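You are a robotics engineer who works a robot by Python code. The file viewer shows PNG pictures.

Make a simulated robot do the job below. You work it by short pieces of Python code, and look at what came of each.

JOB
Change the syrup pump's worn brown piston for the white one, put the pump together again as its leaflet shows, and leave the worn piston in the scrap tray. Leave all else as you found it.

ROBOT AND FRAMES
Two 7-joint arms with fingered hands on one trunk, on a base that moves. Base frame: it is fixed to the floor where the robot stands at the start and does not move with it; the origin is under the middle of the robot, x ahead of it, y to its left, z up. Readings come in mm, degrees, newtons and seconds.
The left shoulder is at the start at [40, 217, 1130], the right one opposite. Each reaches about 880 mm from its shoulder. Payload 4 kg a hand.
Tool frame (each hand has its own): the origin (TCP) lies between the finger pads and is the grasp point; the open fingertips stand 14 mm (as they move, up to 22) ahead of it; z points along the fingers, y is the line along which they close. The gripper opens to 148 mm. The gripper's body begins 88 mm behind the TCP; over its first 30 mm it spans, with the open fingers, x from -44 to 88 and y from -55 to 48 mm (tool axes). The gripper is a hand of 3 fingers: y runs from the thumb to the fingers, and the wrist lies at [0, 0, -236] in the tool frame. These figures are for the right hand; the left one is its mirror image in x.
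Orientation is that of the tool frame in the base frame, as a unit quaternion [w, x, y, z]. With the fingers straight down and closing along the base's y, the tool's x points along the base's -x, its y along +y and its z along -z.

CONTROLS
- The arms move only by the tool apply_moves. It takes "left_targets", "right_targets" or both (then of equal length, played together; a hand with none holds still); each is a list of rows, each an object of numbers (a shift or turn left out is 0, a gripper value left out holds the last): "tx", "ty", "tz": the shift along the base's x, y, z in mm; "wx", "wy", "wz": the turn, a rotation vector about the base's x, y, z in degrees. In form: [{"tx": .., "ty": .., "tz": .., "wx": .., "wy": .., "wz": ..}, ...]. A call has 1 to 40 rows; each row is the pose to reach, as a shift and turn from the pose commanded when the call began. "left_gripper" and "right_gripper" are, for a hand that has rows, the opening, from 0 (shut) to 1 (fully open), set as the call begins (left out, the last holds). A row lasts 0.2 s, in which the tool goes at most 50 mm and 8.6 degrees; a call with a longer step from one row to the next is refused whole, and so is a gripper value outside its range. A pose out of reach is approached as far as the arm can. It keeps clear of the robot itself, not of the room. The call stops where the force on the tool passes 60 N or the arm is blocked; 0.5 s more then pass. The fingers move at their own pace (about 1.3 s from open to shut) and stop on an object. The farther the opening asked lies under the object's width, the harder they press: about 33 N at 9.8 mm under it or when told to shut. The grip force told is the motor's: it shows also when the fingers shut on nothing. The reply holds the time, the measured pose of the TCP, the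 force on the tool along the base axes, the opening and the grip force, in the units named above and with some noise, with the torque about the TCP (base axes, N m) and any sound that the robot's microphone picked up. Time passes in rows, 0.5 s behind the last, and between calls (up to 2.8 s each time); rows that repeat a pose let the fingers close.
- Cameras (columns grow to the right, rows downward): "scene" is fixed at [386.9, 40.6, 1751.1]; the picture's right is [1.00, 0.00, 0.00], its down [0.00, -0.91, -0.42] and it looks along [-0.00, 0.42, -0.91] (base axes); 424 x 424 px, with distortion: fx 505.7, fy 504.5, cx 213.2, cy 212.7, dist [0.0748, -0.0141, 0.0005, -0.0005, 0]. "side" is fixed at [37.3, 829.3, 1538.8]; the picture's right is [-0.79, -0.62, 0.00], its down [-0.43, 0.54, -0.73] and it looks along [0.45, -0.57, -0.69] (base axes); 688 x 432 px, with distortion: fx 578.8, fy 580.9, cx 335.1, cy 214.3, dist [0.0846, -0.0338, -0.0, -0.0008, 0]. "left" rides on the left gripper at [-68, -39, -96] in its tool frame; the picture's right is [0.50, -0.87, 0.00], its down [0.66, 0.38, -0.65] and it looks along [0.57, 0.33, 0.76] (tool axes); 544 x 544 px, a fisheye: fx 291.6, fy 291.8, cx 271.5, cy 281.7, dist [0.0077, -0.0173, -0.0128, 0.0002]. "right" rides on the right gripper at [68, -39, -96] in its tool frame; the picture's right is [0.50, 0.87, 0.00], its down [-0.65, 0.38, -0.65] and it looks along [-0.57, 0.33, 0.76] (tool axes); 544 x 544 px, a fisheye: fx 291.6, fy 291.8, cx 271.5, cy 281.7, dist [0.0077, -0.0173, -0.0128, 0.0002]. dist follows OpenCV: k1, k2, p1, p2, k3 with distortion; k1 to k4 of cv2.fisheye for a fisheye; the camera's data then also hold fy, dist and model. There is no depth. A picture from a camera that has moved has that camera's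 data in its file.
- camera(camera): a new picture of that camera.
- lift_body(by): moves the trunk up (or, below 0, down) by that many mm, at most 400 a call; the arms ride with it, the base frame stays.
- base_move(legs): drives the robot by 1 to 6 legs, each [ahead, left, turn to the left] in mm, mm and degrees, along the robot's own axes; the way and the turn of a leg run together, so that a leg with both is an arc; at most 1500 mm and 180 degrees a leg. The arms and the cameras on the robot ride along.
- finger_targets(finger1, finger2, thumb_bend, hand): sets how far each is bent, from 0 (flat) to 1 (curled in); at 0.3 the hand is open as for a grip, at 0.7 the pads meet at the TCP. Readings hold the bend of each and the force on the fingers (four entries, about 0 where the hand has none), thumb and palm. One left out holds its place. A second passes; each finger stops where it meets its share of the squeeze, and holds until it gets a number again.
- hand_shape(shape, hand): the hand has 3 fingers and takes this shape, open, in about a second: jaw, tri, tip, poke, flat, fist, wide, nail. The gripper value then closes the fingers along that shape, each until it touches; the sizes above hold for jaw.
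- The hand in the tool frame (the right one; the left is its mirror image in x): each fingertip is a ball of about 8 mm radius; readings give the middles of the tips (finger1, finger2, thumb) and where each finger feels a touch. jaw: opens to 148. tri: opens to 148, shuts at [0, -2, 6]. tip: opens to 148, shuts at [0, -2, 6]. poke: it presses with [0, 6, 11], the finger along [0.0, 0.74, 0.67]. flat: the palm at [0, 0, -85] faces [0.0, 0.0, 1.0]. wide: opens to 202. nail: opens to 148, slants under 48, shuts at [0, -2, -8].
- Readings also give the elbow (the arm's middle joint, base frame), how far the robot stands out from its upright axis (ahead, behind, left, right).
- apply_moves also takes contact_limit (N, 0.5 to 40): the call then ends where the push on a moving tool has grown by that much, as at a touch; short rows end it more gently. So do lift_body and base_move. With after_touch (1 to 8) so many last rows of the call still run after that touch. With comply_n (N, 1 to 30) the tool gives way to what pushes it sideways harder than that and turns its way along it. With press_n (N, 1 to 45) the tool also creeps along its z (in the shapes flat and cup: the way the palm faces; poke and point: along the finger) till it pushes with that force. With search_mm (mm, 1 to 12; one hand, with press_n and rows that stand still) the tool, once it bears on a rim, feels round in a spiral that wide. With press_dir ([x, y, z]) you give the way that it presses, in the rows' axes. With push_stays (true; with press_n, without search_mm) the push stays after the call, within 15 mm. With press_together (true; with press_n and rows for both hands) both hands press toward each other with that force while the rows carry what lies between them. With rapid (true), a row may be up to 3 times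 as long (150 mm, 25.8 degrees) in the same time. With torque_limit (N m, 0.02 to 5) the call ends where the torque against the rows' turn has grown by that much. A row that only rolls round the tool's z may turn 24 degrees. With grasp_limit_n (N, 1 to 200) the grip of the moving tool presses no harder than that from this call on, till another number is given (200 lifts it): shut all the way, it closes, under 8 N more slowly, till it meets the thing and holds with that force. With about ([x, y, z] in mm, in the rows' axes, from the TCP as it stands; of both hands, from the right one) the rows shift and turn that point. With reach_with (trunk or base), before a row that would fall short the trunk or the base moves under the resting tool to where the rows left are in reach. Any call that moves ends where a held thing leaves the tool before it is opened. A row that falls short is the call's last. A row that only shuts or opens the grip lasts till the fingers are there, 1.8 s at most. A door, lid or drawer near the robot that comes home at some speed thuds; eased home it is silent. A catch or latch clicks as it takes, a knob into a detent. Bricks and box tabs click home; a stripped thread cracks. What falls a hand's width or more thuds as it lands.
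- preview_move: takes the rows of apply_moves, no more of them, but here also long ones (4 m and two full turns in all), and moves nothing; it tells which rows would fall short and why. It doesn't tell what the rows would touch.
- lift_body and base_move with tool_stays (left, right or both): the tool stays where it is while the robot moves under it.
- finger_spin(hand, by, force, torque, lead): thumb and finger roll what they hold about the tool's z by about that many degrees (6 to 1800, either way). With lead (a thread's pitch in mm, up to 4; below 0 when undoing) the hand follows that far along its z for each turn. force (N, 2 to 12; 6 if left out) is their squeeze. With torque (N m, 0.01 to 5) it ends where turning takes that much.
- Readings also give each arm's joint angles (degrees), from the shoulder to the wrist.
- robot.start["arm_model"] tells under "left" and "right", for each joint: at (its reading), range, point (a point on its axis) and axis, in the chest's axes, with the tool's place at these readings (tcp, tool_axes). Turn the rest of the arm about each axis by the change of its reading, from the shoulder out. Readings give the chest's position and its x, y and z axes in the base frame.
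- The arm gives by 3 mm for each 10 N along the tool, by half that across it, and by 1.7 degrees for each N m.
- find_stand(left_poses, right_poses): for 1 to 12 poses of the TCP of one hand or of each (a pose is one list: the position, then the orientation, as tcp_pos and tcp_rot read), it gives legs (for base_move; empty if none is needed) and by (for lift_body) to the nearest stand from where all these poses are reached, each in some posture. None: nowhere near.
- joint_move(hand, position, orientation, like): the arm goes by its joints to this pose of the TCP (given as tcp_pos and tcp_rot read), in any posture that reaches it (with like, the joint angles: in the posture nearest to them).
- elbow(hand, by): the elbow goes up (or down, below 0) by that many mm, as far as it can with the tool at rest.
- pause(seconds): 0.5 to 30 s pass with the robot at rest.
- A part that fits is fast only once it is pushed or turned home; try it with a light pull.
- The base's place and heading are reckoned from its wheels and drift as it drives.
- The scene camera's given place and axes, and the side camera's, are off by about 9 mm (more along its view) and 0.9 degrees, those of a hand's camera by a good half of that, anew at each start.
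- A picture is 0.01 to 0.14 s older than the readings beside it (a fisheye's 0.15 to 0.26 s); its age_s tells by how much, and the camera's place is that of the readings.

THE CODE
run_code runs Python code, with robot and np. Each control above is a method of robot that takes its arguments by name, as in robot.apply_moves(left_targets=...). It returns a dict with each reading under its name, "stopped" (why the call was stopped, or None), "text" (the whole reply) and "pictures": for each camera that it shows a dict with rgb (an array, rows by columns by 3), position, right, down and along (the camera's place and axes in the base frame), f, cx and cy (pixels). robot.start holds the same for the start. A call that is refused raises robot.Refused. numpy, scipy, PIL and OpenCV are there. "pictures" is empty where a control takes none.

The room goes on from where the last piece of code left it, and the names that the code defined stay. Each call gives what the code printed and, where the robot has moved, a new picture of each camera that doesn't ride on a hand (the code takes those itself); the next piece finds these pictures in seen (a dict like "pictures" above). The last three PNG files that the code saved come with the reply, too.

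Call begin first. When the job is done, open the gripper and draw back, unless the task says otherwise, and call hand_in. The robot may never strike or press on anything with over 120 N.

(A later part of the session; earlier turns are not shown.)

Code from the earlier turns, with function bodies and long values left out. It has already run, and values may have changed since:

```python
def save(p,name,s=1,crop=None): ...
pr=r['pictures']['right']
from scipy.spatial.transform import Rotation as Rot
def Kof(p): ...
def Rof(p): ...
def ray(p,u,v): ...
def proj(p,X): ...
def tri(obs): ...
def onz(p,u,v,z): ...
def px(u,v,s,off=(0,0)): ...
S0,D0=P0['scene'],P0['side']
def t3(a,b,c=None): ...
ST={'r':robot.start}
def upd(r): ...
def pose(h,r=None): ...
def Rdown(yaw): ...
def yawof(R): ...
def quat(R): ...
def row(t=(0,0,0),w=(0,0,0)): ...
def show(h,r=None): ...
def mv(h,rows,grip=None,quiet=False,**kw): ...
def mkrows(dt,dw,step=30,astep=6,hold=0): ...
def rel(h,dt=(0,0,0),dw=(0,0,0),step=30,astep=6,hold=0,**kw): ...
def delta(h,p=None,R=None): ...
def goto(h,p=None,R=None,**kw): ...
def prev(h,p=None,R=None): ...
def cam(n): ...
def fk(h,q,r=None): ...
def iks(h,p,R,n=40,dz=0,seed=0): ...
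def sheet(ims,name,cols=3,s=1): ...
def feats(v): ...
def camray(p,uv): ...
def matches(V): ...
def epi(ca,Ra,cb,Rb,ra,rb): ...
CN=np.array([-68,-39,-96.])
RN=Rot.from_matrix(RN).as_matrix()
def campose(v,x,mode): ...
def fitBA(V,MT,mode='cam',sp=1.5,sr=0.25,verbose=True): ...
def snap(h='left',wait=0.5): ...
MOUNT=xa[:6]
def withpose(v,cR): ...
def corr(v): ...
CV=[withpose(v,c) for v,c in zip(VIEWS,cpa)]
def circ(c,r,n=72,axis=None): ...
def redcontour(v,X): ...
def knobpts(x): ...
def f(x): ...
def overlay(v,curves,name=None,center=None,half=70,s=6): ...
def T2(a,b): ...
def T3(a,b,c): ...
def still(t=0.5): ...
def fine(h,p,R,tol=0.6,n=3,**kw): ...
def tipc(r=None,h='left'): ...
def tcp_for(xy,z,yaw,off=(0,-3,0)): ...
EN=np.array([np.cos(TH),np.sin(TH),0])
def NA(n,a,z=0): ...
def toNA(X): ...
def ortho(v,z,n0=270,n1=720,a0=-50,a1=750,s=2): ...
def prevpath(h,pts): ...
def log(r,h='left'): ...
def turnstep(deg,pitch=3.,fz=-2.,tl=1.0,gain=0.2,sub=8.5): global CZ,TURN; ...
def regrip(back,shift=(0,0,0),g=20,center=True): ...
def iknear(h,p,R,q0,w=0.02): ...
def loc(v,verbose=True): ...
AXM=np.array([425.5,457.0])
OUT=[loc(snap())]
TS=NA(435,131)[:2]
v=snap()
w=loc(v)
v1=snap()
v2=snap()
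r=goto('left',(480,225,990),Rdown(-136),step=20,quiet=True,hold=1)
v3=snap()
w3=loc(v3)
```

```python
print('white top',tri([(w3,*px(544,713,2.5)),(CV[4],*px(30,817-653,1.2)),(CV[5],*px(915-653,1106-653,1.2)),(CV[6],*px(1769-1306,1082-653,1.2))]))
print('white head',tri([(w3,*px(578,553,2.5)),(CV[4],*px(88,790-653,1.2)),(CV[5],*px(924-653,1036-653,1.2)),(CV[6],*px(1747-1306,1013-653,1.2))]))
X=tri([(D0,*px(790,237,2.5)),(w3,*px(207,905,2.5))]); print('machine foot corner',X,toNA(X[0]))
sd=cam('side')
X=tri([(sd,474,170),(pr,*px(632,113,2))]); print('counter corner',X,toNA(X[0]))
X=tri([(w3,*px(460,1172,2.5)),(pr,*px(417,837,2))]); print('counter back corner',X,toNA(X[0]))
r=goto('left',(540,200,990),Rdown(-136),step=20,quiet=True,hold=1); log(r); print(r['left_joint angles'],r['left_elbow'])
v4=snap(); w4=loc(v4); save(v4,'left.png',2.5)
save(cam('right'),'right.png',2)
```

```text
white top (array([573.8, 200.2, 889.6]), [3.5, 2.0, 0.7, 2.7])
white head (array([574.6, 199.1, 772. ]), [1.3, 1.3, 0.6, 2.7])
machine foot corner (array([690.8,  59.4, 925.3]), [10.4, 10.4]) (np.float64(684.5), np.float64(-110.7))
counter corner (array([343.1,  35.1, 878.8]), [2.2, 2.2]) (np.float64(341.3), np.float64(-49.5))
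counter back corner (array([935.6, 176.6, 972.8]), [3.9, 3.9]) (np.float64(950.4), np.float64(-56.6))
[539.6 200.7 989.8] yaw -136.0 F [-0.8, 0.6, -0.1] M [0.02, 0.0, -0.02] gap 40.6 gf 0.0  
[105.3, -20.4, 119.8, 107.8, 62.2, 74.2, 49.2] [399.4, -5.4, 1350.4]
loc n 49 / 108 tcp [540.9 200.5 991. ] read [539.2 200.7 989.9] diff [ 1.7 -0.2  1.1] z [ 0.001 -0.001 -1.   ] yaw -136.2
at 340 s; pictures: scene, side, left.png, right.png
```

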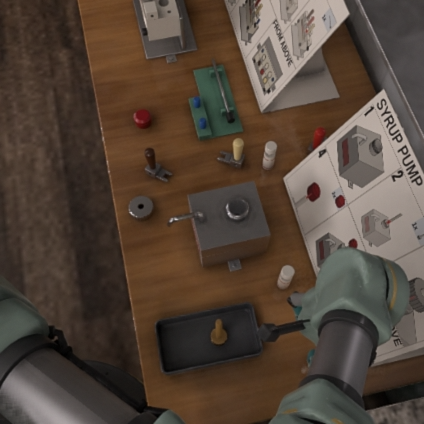

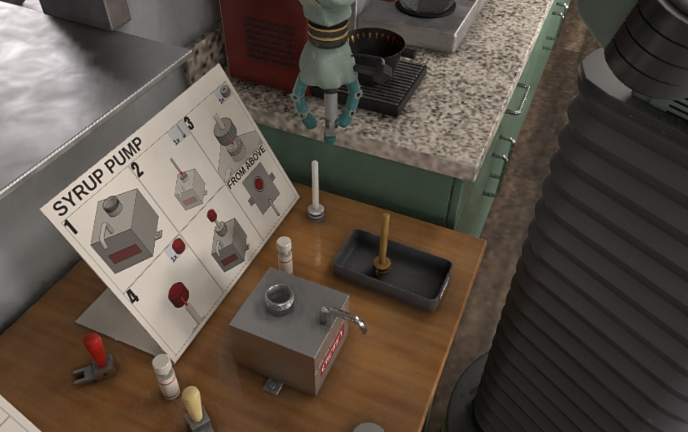

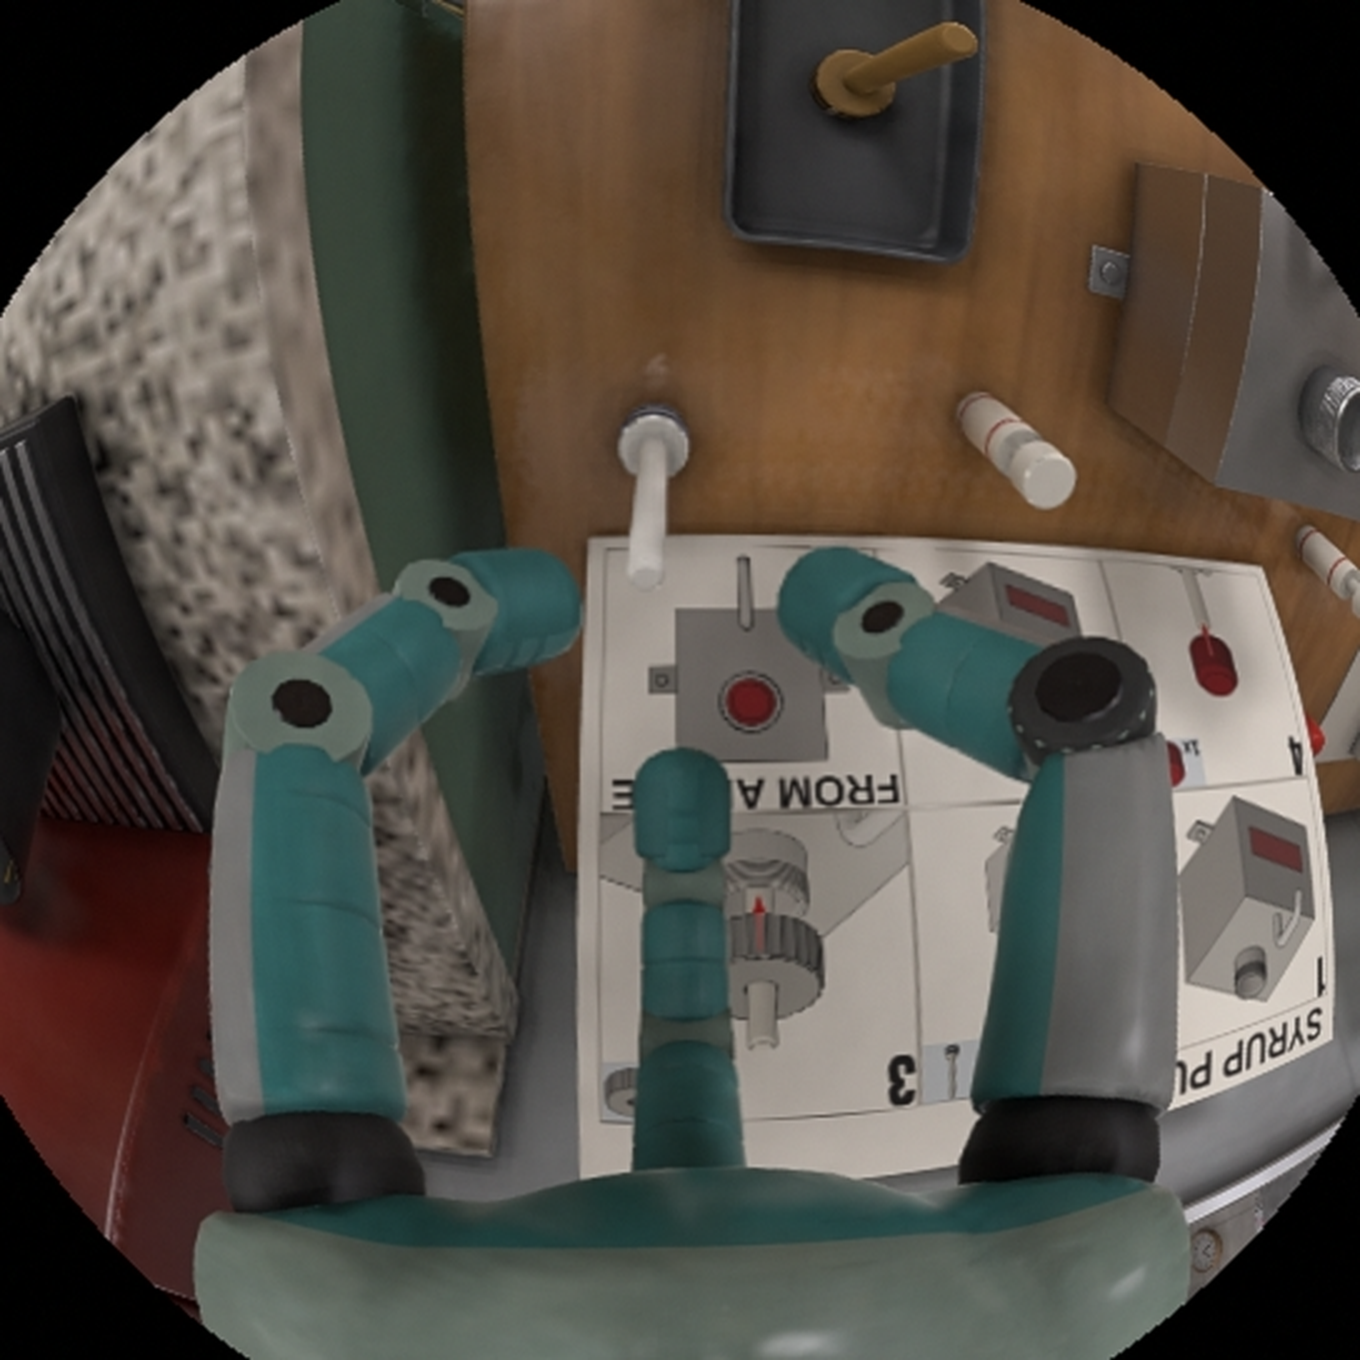

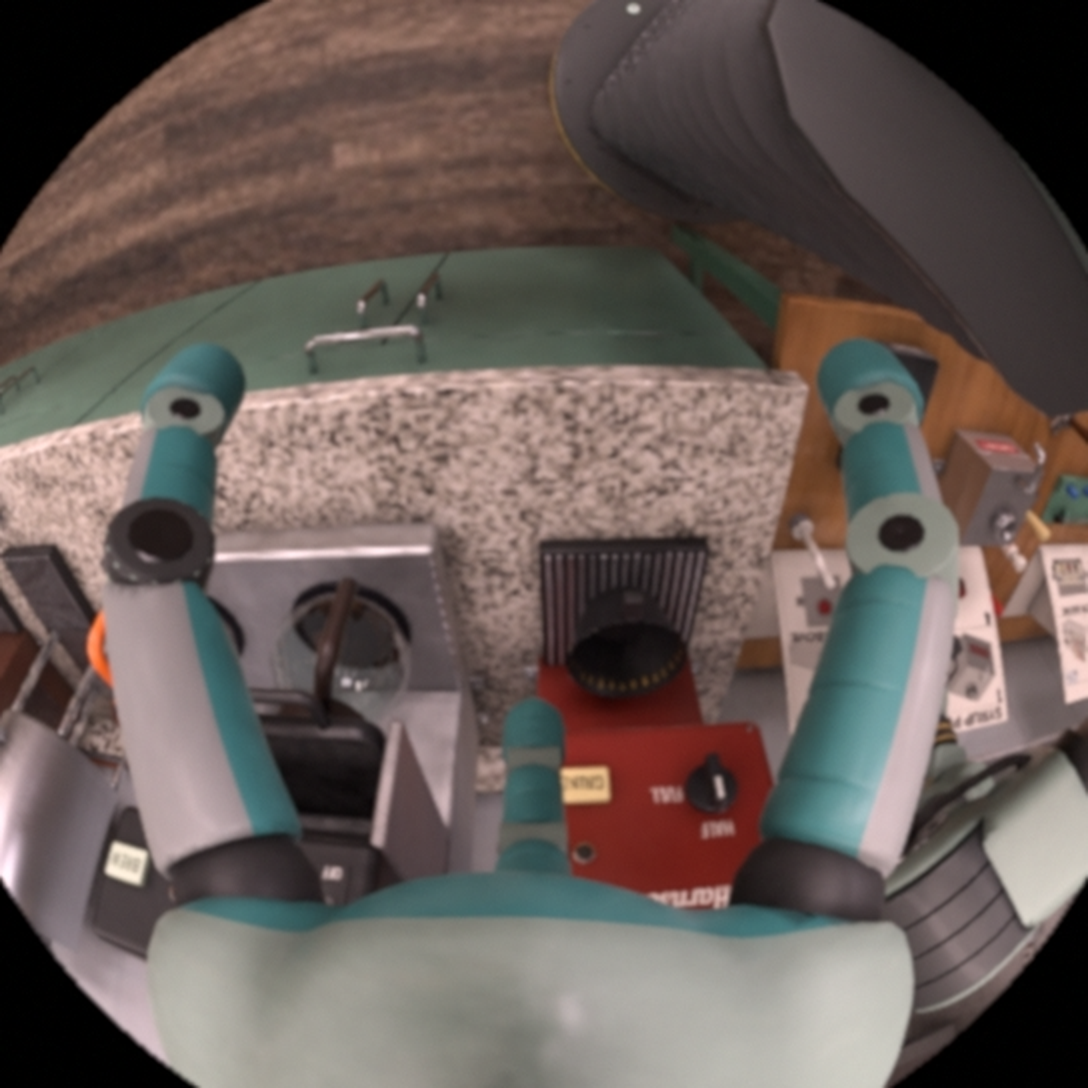

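```python
pr3=cam('right')
X=tri([(pr3,*px(718,788,2)),(pr,*px(10,868,2))]); print('dial',X,toNA(X[0]))
nf=toNA(X[0])[0]+15
o,d=ray(pr3,*px(765,724,2)); C=o+d*(nf-o@EN)/(d@EN); print('corner',C.round(0),toNA(C))
q=ST['r']['left_joint angles']
for p in (pose('left')[0],np.array([574,199,990.]),np.array([574,199,880.])):
    q,e=iknear('left',p,Rdown(-136),q); pts=fk('left',q)[2]
    print(q.round(0),round(e,1),[(toNA(x)[0].round(0),toNA(x)[1].round(0),x[2].round(0)) for x in pts[3:6]])
print('white top',tri([(w3,*px(544,713,2.5)),(w4,*px(646,573,2.5)),(CV[5],*px(915-653,1106-653,1.2))]))
print('head top',onz(w4,*px(655,446,2.5),776))
```

```text
dial (array([ 547. ,  -55.7, 1186.9]), [0.6, 0.6]) (np.float64(517.0), np.float64(-187.3))
corner [ 548.    2. 1125.] (np.float64(532.0), np.float64(-131.3))
[105. -20. 120. 107.  62.  74.  49.] 0.0 [(np.float64(388.0), np.float64(-107.0), np.float64(1348.0)), (np.float64(463.0), np.float64(-65.0), np.float64(1311.0)), (np.float64(572.0), np.float64(63.0), np.float64(1226.0))]
[103. -18. 118.  98.  59.  76.  55.] 0.0 [(np.float64(400.0), np.float64(-98.0), np.float64(1340.0)), (np.float64(480.0), np.float64(-64.0), np.float64(1306.0)), (np.float64(605.0), np.float64(53.0), np.float64(1226.0))]
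[ 90. -16. 121.  92.  72.  69.  56.] 0.0 [(np.float64(414.0), np.float64(-92.0), np.float64(1259.0)), (np.float64(490.0), np.float64(-60.0), np.float64(1213.0)), (np.float64(605.0), np.float64(53.0), np.float64(1116.0))]
white top (array([575.6, 199. , 889.1]), [2.2, 1.0, 1.3])
head top [573.6 199.6 776. ]
at 340 s; pictures: none, as the robot has not moved
```

```python
def armna():
    r=ST['r']; pts=fk('left',r['left_joint angles'])[2]; C=np.array([522,-118.])
    seg=np.array([toNA(a+(b-a)*t) for a,b in ((pts[3],pts[4]),(pts[4],pts[5])) for t in np.linspace(0,1,10)])
    print(r['left_joint angles'],[(float(toNA(x)[0].round(0)),float(toNA(x)[1].round(0)),float(x[2].round(0))) for x in pts[3:6]],'to corner',np.linalg.norm(seg-C,axis=1).min().round(0))
armna()
r=upd(robot.elbow(hand='left',by=60)); log(r); armna()
save(cam('right'),'right.png',2)
```

```text
[105.4, -20.4, 119.8, 107.9, 62.4, 74.1, 49.0] [(385.0, -109.0, 1352.0), (460.0, -66.0, 1315.0), (568.0, 63.0, 1229.0)] to corner 81.0
[539.5 201.1 989.8] yaw -136.0 F [0.9, -0.3, 1.2] M [0.04, -0.01, 0.01] gap 40.6 gf 0.0  
[116.6, -12.1, 136.5, 107.9, 57.0, 54.1, 60.1] [(402.0, -64.0, 1413.0), (472.0, -33.0, 1359.0), (568.0, 64.0, 1229.0)] to corner 98.0
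at 341 s; pictures: scene, side, right.png
```

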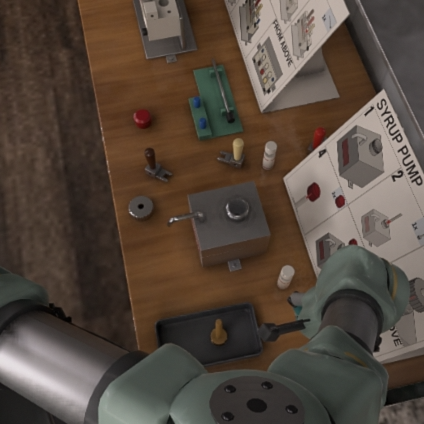

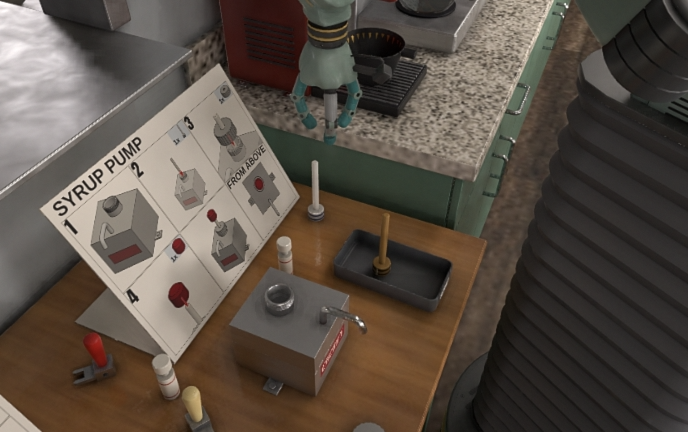

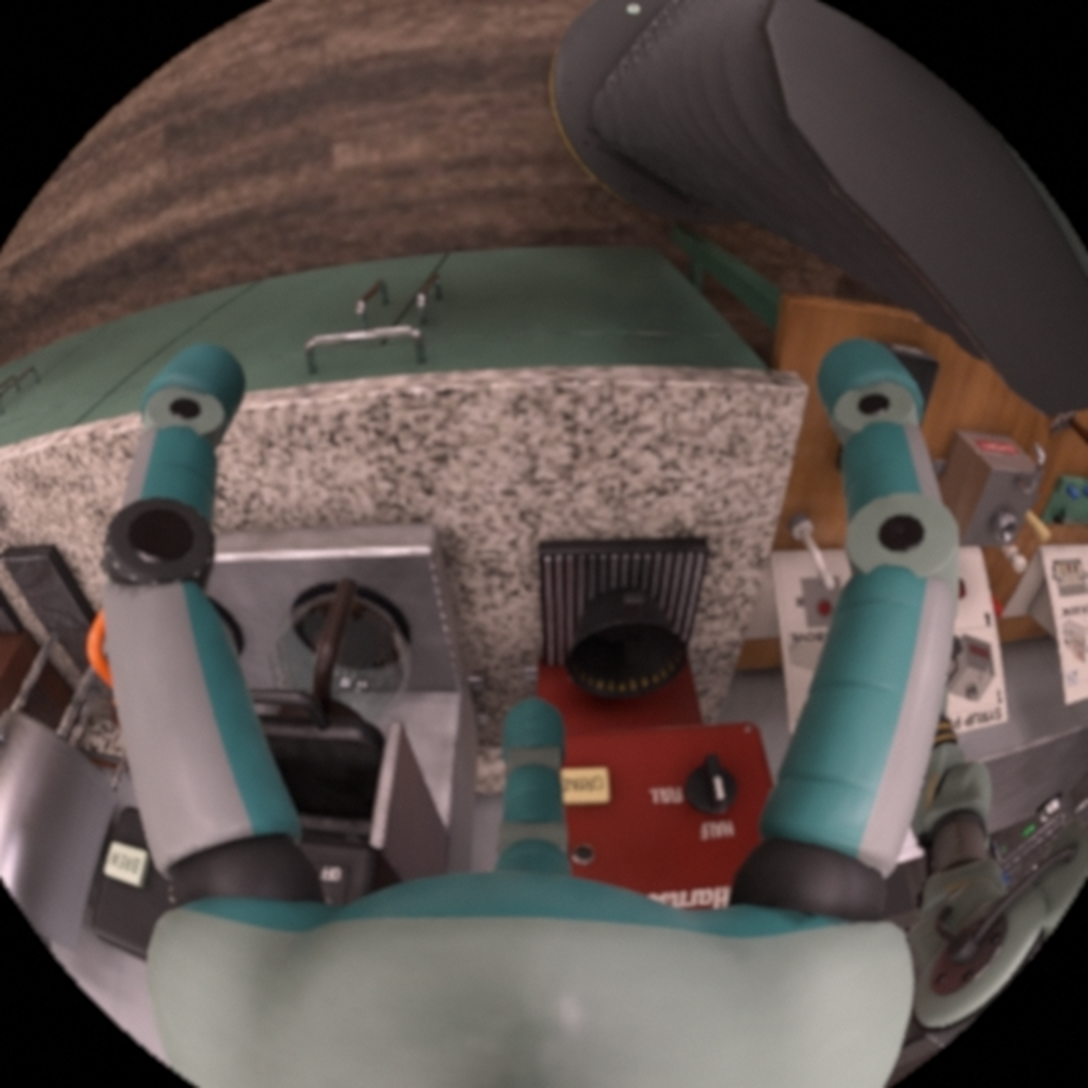

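```python
r=mv('left',[row()],grip=0.26,quiet=True)
r=goto('left',(572.5,199.5,975),Rdown(-136),step=8,quiet=True,hold=1,contact_limit=6); log(r); armna()
r=rel('left',(0,0,-45),step=8,quiet=True,hold=1,contact_limit=6); log(r); armna()
def tooloverlay(v,curves,**kw):
    cn,Rn=CN+RN.T@MOUNT[:3],Rot.from_rotvec(np.radians(MOUNT[3:])).as_matrix()@RN
    return overlay(withpose(v,(cn,Rn)),curves,**kw)
def toolcam(v):
    cn,Rn=CN+RN.T@MOUNT[:3],Rot.from_rotvec(np.radians(MOUNT[3:])).as_matrix()@RN
    return withpose(v,(cn,Rn))
v5=snap(); z=v5['tcp'][2]
sheet([tooloverlay(v5,[circ((0,0,z-891),4.5),circ((0,0,z-777),15)],center=(0,0,70),half=70,s=6),
       tooloverlay(v2,[circ((0,0,948.5-897),4.5),circ((0,0,948.5-783),15)],center=(0,0,80),half=70,s=6)],'v.png',2)
```

```text
[573.1 198.6 975.5] yaw -136.3 F [0.3, 0.2, -0.7] M [0.01, -0.02, 0.01] gap 38.5 gf 0.0  
[112.1, -10.8, 134.8, 98.6, 53.1, 58.0, 65.0] [(416.0, -62.0, 1388.0), (492.0, -36.0, 1338.0), (603.0, 54.0, 1215.0)] to corner 87.0
[572.3 198.4 930.7] yaw -136.5 F [-0.2, 0.3, 0.5] M [-0.03, -0.01, 0.02] gap 38.5 gf 0.0  
[105.7, -10.5, 135.1, 96.4, 59.8, 56.0, 62.8] [(425.0, -66.0, 1352.0), (497.0, -41.0, 1298.0), (601.0, 53.0, 1171.0)] to corner 81.0
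at 346 s; pictures: scene, side, v.png
```

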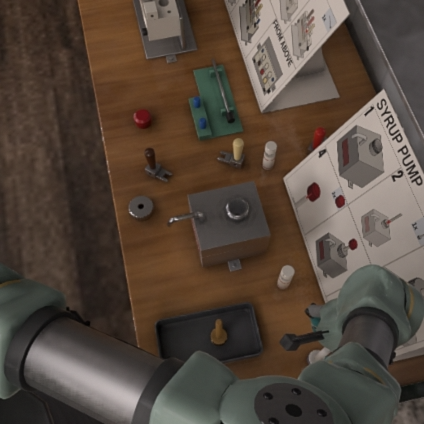

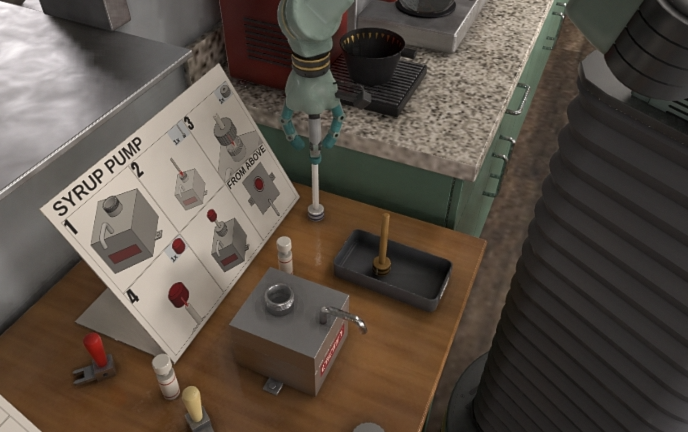

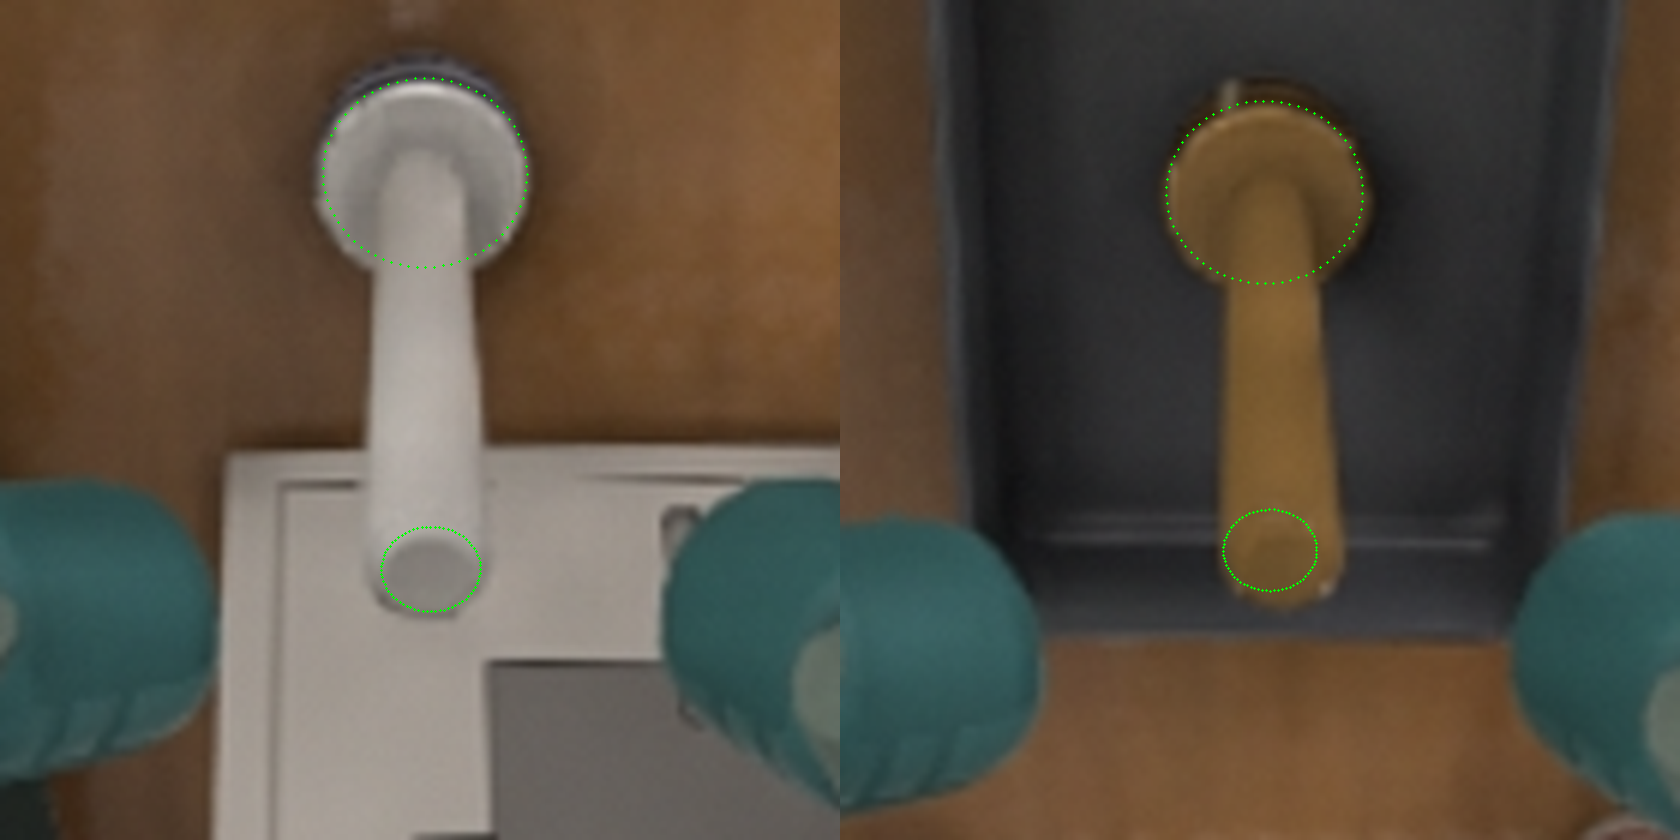

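```python
r=upd(robot.elbow(hand='left',by=22)); armna()
r=rel('left',(0,0,-49),step=5,quiet=True,hold=1,contact_limit=4); log(r); armna()
v6=snap()
sheet([tooloverlay(v6,[circ((0,0,v6['tcp'][2]-891),4.5),circ((0,0,v6['tcp'][2]-777),15)],center=(0,0,30),half=100,s=4)],'v.png',1)
```

```text
[109.5, -6.3, 142.2, 96.5, 55.0, 48.1, 68.4] [(436.0, -43.0, 1371.0), (506.0, -22.0, 1312.0), (603.0, 55.0, 1169.0)] to corner 96.0
[571.3 199.  882. ] yaw -136.5 F [0.5, 1.1, 0.4] M [0.0, -0.02, 0.03] gap 38.3 gf 0.0  
[99.7, -9.8, 135.6, 93.5, 65.5, 54.2, 61.5] [(432.0, -66.0, 1309.0), (502.0, -41.0, 1252.0), (600.0, 54.0, 1121.0)] to corner 79.0
at 350 s; pictures: scene, side, v.png
```

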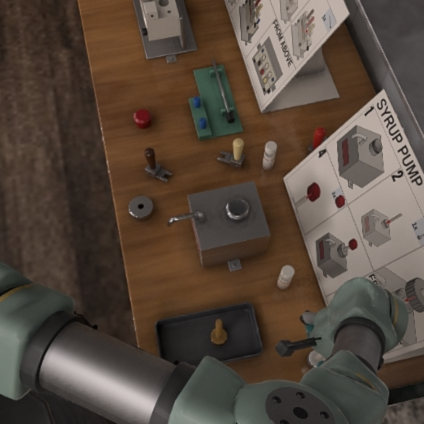

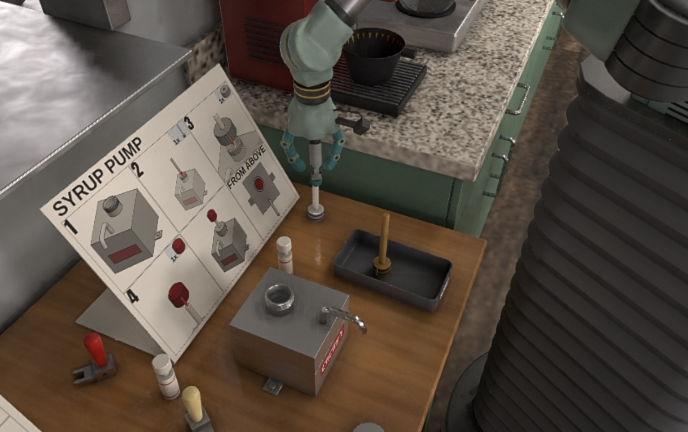

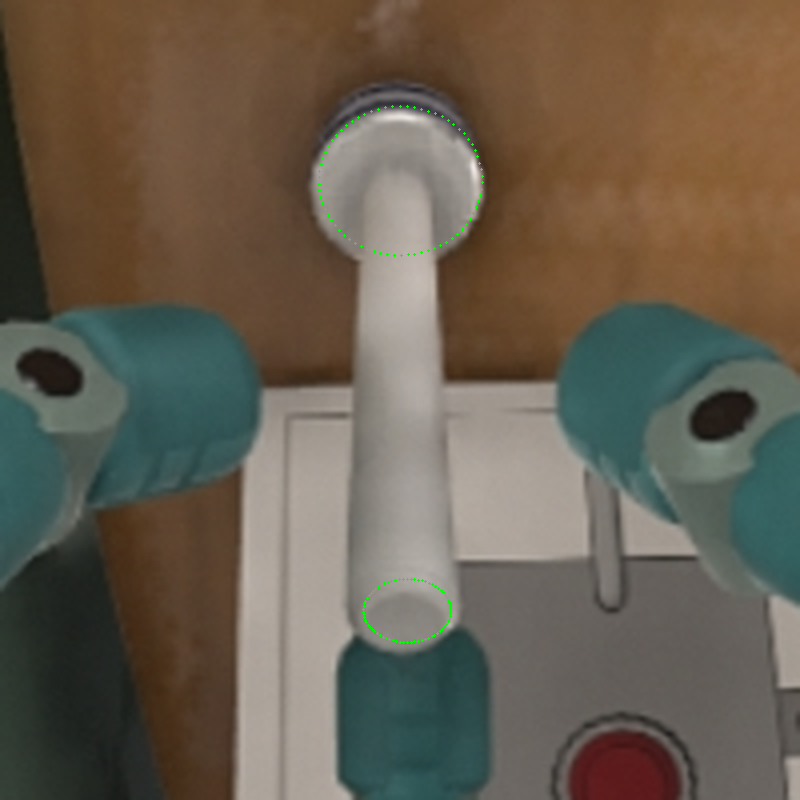

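```python
r=mv('left',[row()],grip=0.0,grasp_limit_n=5,quiet=True); log(r)
r=mv('left',[row()]*3,grip=0.0,grasp_limit_n=14,quiet=True); log(r); print(r['left_finger forces'],r.get('left_touch'))
r=rel('left',(0,0,20),step=4,quiet=True,hold=2); log(r); armna()
v7=snap()
r=rel('left',(-8,15,60),step=10,quiet=True,hold=1); log(r); armna()
r=rel('left',(-25,25,80),step=12,quiet=True,hold=1); log(r); armna()
v8=snap()
sheet([tooloverlay(v,[circ((0,0,-9),4.5),circ((0,0,105),15.5),circ((0,0,124),15.5)],center=(0,0,30),half=100,s=4) for v in (v7,v8)],'v.png',2)
```

```text
[571.2 198.9 882. ] yaw -136.5 F [-0.09, 0.09, 0.03] M [-0.01, -0.02, 0.0] gap 6.8 gf 5.3  
[571.3 199.  881.9] yaw -136.5 F [-0.27, -0.22, -0.06] M [-0.01, -0.03, -0.01] gap 8.4 gf 13.8  
[12.0, 12.4, 0.0, 0.1, 12.0, 0.0] [[-4.3, 3.3, 6.2], [5.7, 2.1, 4.9], [0.2, -5.3, 5.1]]
[571.7 198.1 902.6] yaw -136.5 F [0.33, -0.07, -0.12] M [0.02, -0.03, 0.0] gap 8.4 gf 14.2  
[101.9, -10.6, 134.6, 94.9, 63.6, 55.8, 61.6] [(428.0, -69.0, 1324.0), (499.0, -43.0, 1268.0), (600.0, 53.0, 1141.0)] to corner 79.0
[566.4 214.1 960.8] yaw -136.6 F [0.4, 0.3, 0.5] M [0.0, -0.02, 0.02] gap 8.1 gf 15.1  
[108.8, -11.0, 131.6, 99.8, 57.8, 60.1, 59.1] [(419.0, -66.0, 1368.0), (492.0, -34.0, 1318.0), (597.0, 69.0, 1200.0)] to corner 89.0
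[ 541.1  239.1 1042.2] yaw -136.5 F [-0.7, 0.3, 0.6] M [-0.01, -0.01, -0.03] gap 8.1 gf 14.6  
[119.8, -10.5, 128.7, 107.0, 48.6, 63.0, 56.3] [(400.0, -48.0, 1436.0), (475.0, -10.0, 1394.0), (580.0, 100.0, 1282.0)] to corner 118.0
at 359 s; pictures: scene, side, v.png
```

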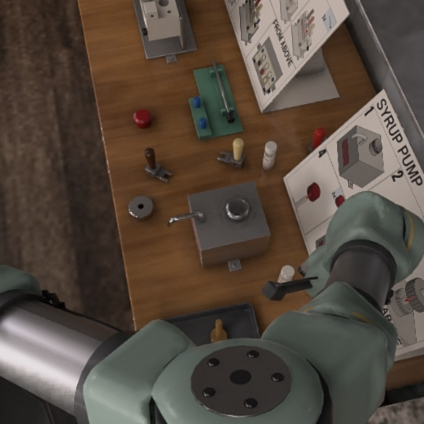

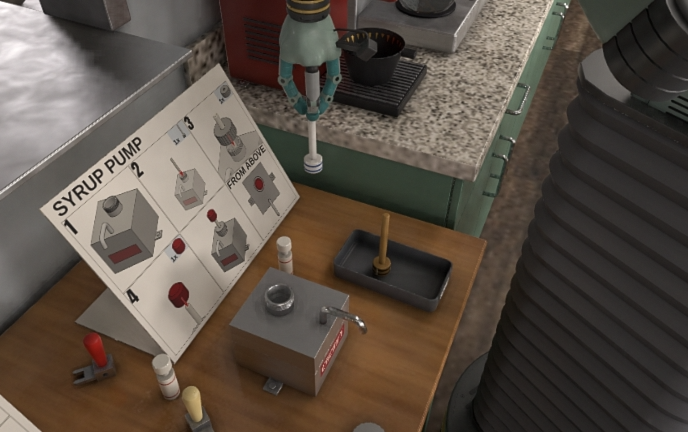

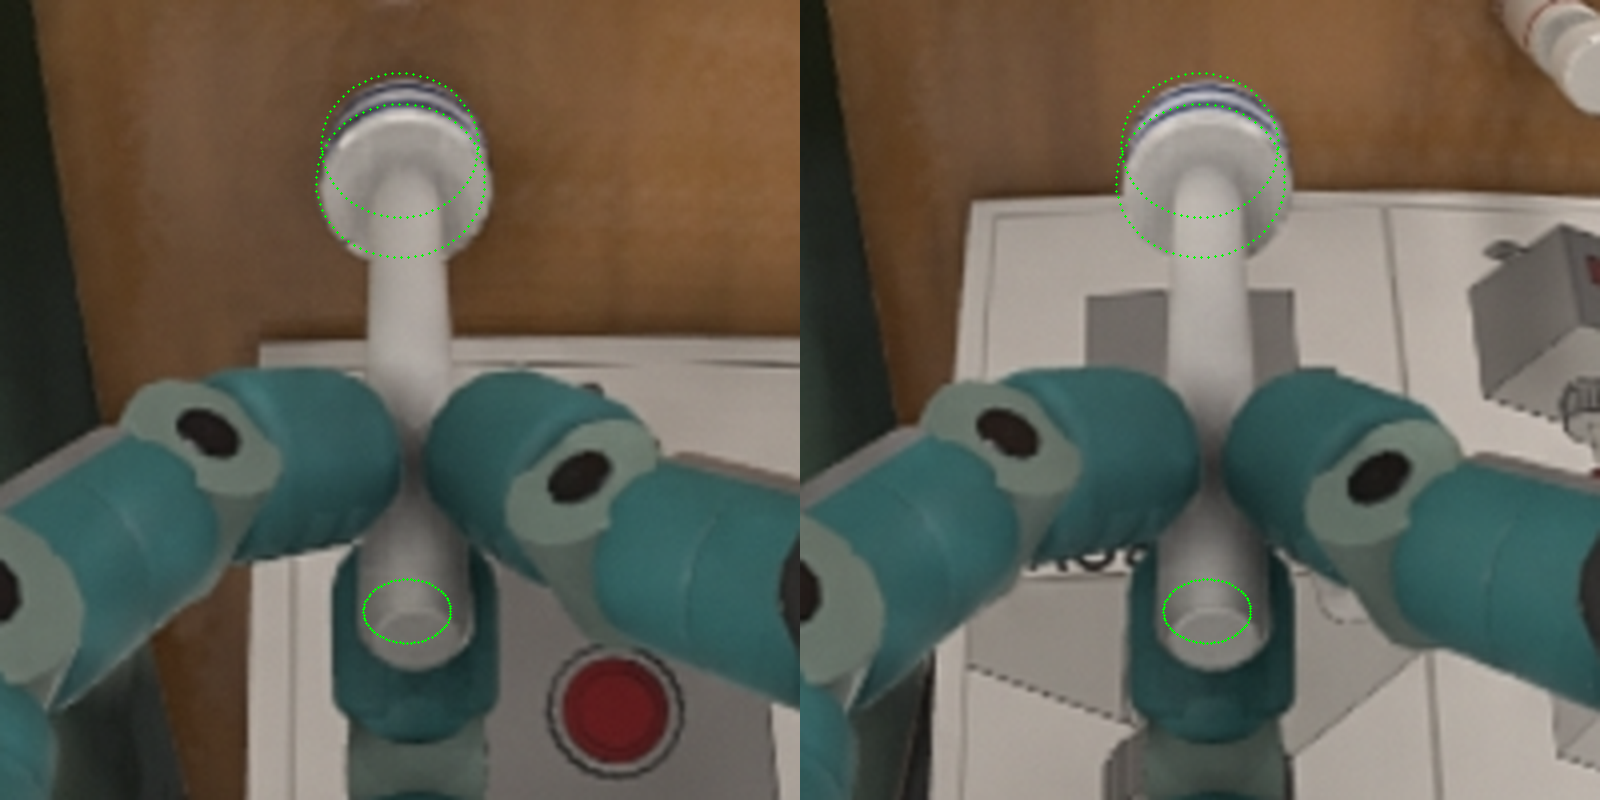

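```python
r=goto('left',np.r_[AXM,1042],Rdown(-136),step=15,hold=1,quiet=True); log(r); print(r['left_joint angles'])
w=loc(snap())
HO=np.array([0.9,0.1,0.])*0
# head offset in the tool frame: about 1 mm to the picture's right and 1 mm away from the camera
tc=toolcam(v8); ho=np.array(onz(tc,*( proj(tc,(0,0,105))+np.array([1.4,1.0]) ),105)); print(ho)
def aim(w,z,ho=ho): return np.r_[AXM,z]-w['mR'].apply(np.r_[ho[:2],124])*[1,1,0]-w['mtcp']
d=aim(w,1018); print(d)
r=rel('left',d,step=6,hold=2,quiet=True); log(r)
w=loc(snap()); print(aim(w,1018))
x,y=AXM
def headat(w,zz): return w['mtcp']+w['mR'].apply(np.r_[ho[:2],zz])
sheet([overlay(a,[circ((x,y,882),16.5),circ((x,y,882),20.5)]+c,center=(x,y,885),half=45,s=10) for a,c in ((w,[circ(headat(w,105),15.5)]),(OUT[3],[]))],'v.png',2)
save(cam('side'),'side.png',8,(220,220,340,340))
```

```text
[ 423.7  456.3 1039.5] yaw -136.0 F [-0.4, 0.0, -0.1] M [0.0, -0.02, 0.01] gap 7.4 gf 9.7  
[128.6, 19.9, 116.3, 113.2, 48.4, 51.0, 26.5]
loc n 203 / 277 tcp [ 425.1  456.8 1041. ] read [ 424.4  457.4 1039.8] diff [ 0.7 -0.6  1.2] z [-0.001 -0.003 -1.   ] yaw -136.1
[  1.2  -0.5 105. ]
[ -0.09308723  -0.64731612 -22.97147234]
[ 424.5  457.8 1018.7] yaw -136.1 F [-0.33, 0.14, -0.3] M [-0.02, -0.02, -0.01] gap 7.4 gf 9.8  
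loc n 179 / 262 tcp [ 425.8  457.3 1019.6] read [ 424.4  457.9 1018.8] diff [ 1.4 -0.6  0.8] z [ 0.005 -0.003 -1.   ] yaw -136.1
[-1.4729824  -1.05660343 -1.59415131]
at 366 s; pictures: scene, side, v.png, side.png
```

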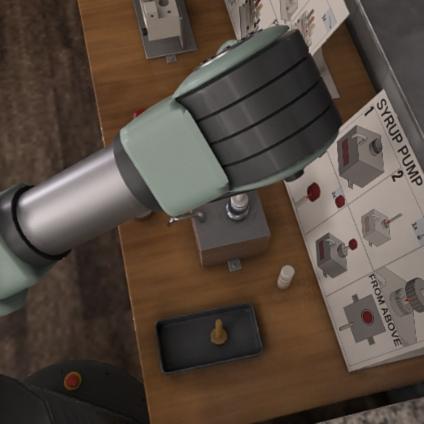

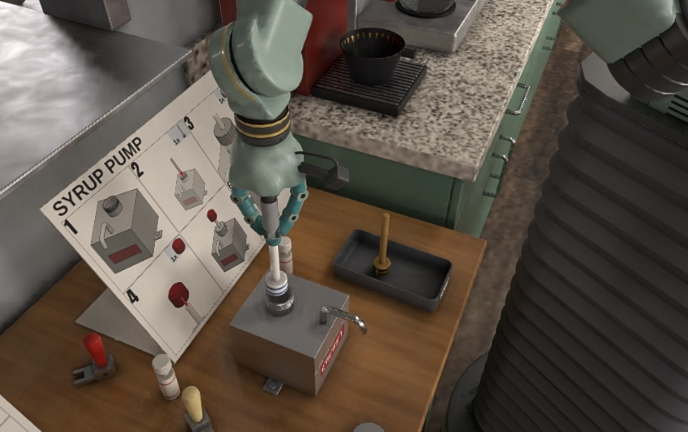

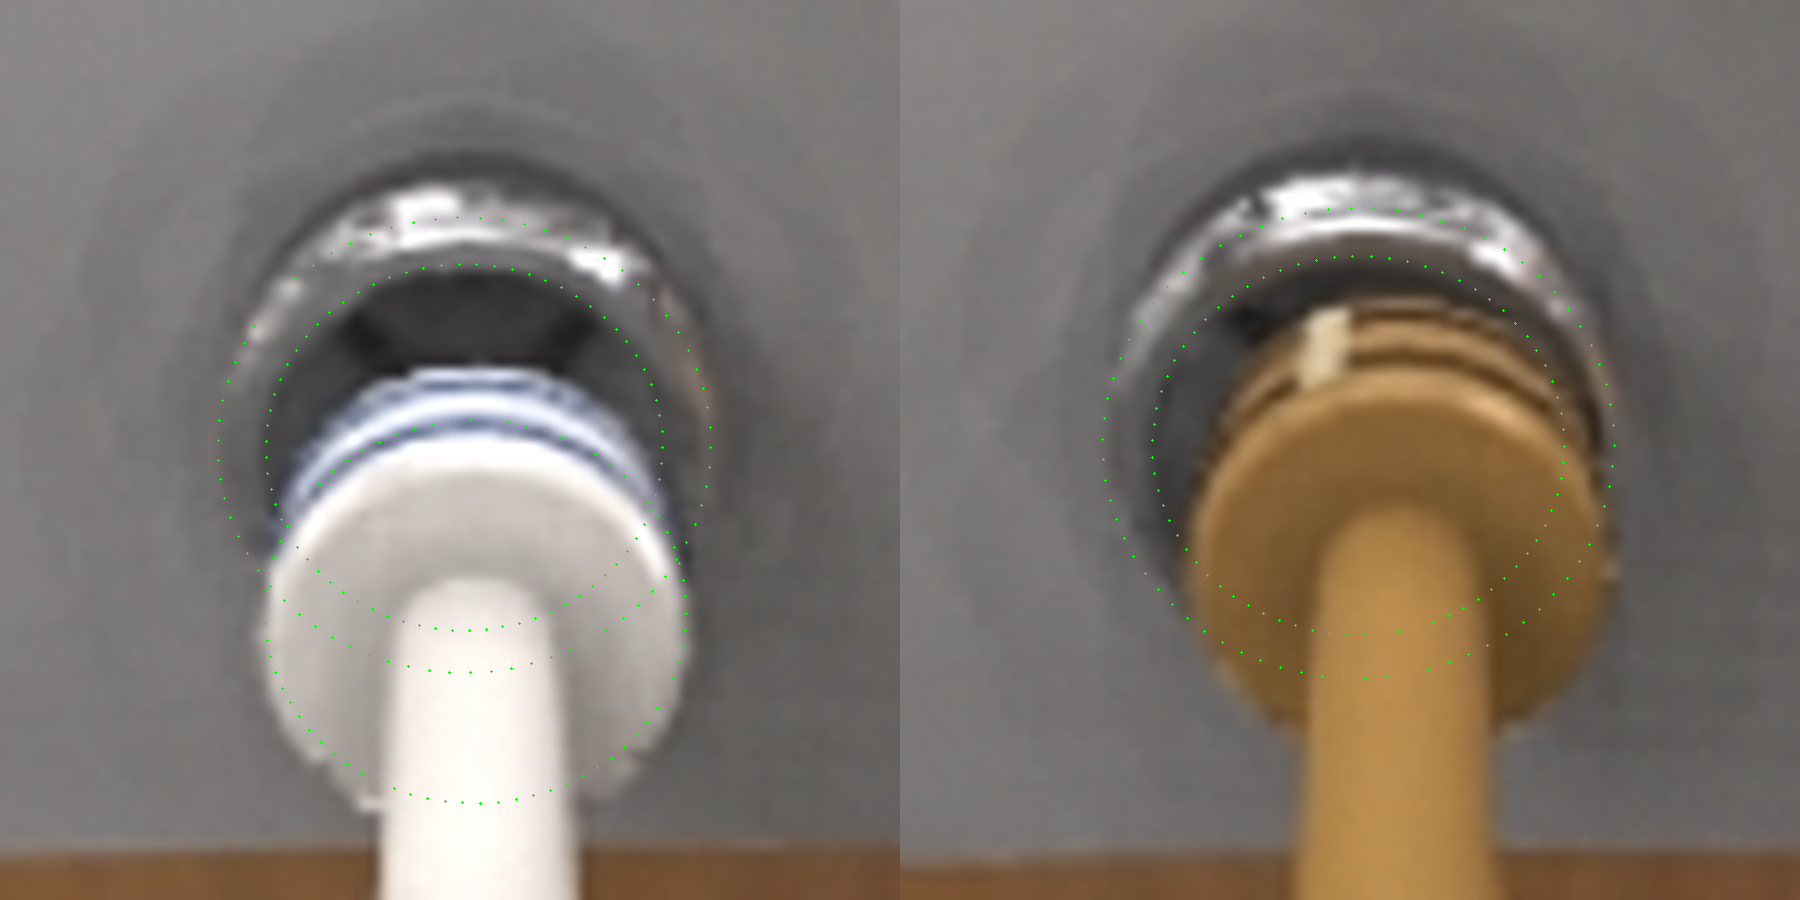

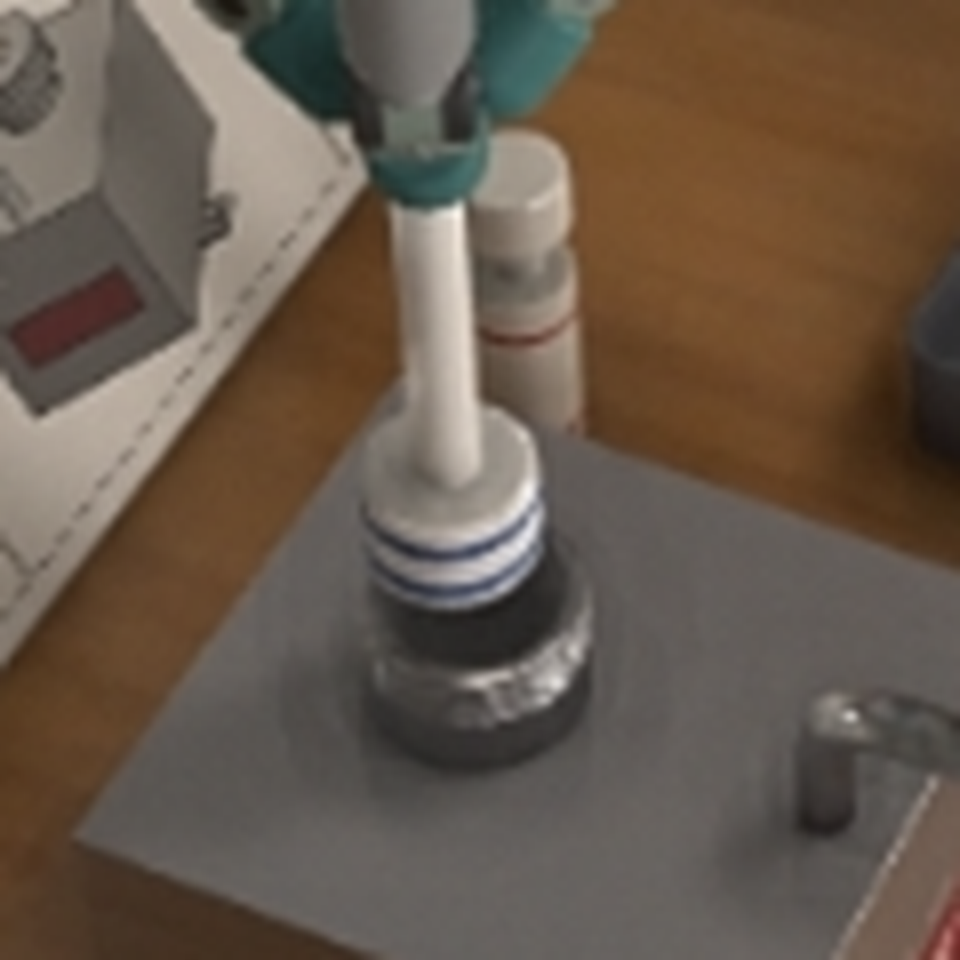

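```python
print(ST['r']['left_finger forces'],ST['r'].get('left_touch'))
r=rel('left',(-2.0,-0.6,-10),step=3,hold=2,quiet=True,contact_limit=2); log(r)
w=loc(snap()); print(aim(w,1008))
overlay(w,[circ((x,y,882),16.5),circ((x,y,882),20.5),circ(headat(w,105),15.5),circ(np.r_[AXM,headat(w,105)[2]],15.5,n=24)],'v.png',center=(x,y,885),half=45,s=10)
save(cam('side'),'side.png',8,(220,220,340,340))
```

```text
[8.8, 9.7, 0.1, 0.0, 8.1, 0.1] [[-4.2, 2.8, 6.1], [5.7, 4.2, 5.8], [0.0, -5.9, 5.4]]
[ 423.5  455.8 1009.4] yaw -136.1 F [-0.24, 0.18, -0.25] M [0.02, 0.0, 0.0] gap 7.5 gf 10.1  
loc n 168 / 238 tcp [ 423.6  455.9 1010.4] read [ 423.4  456.  1009.5] diff [ 0.2 -0.1  0.9] z [ 0.005 -0.003 -1.   ] yaw -136.1
[ 0.72578868  0.29974054 -2.44125912]
at 368 s; pictures: scene, side, v.png, side.png
```

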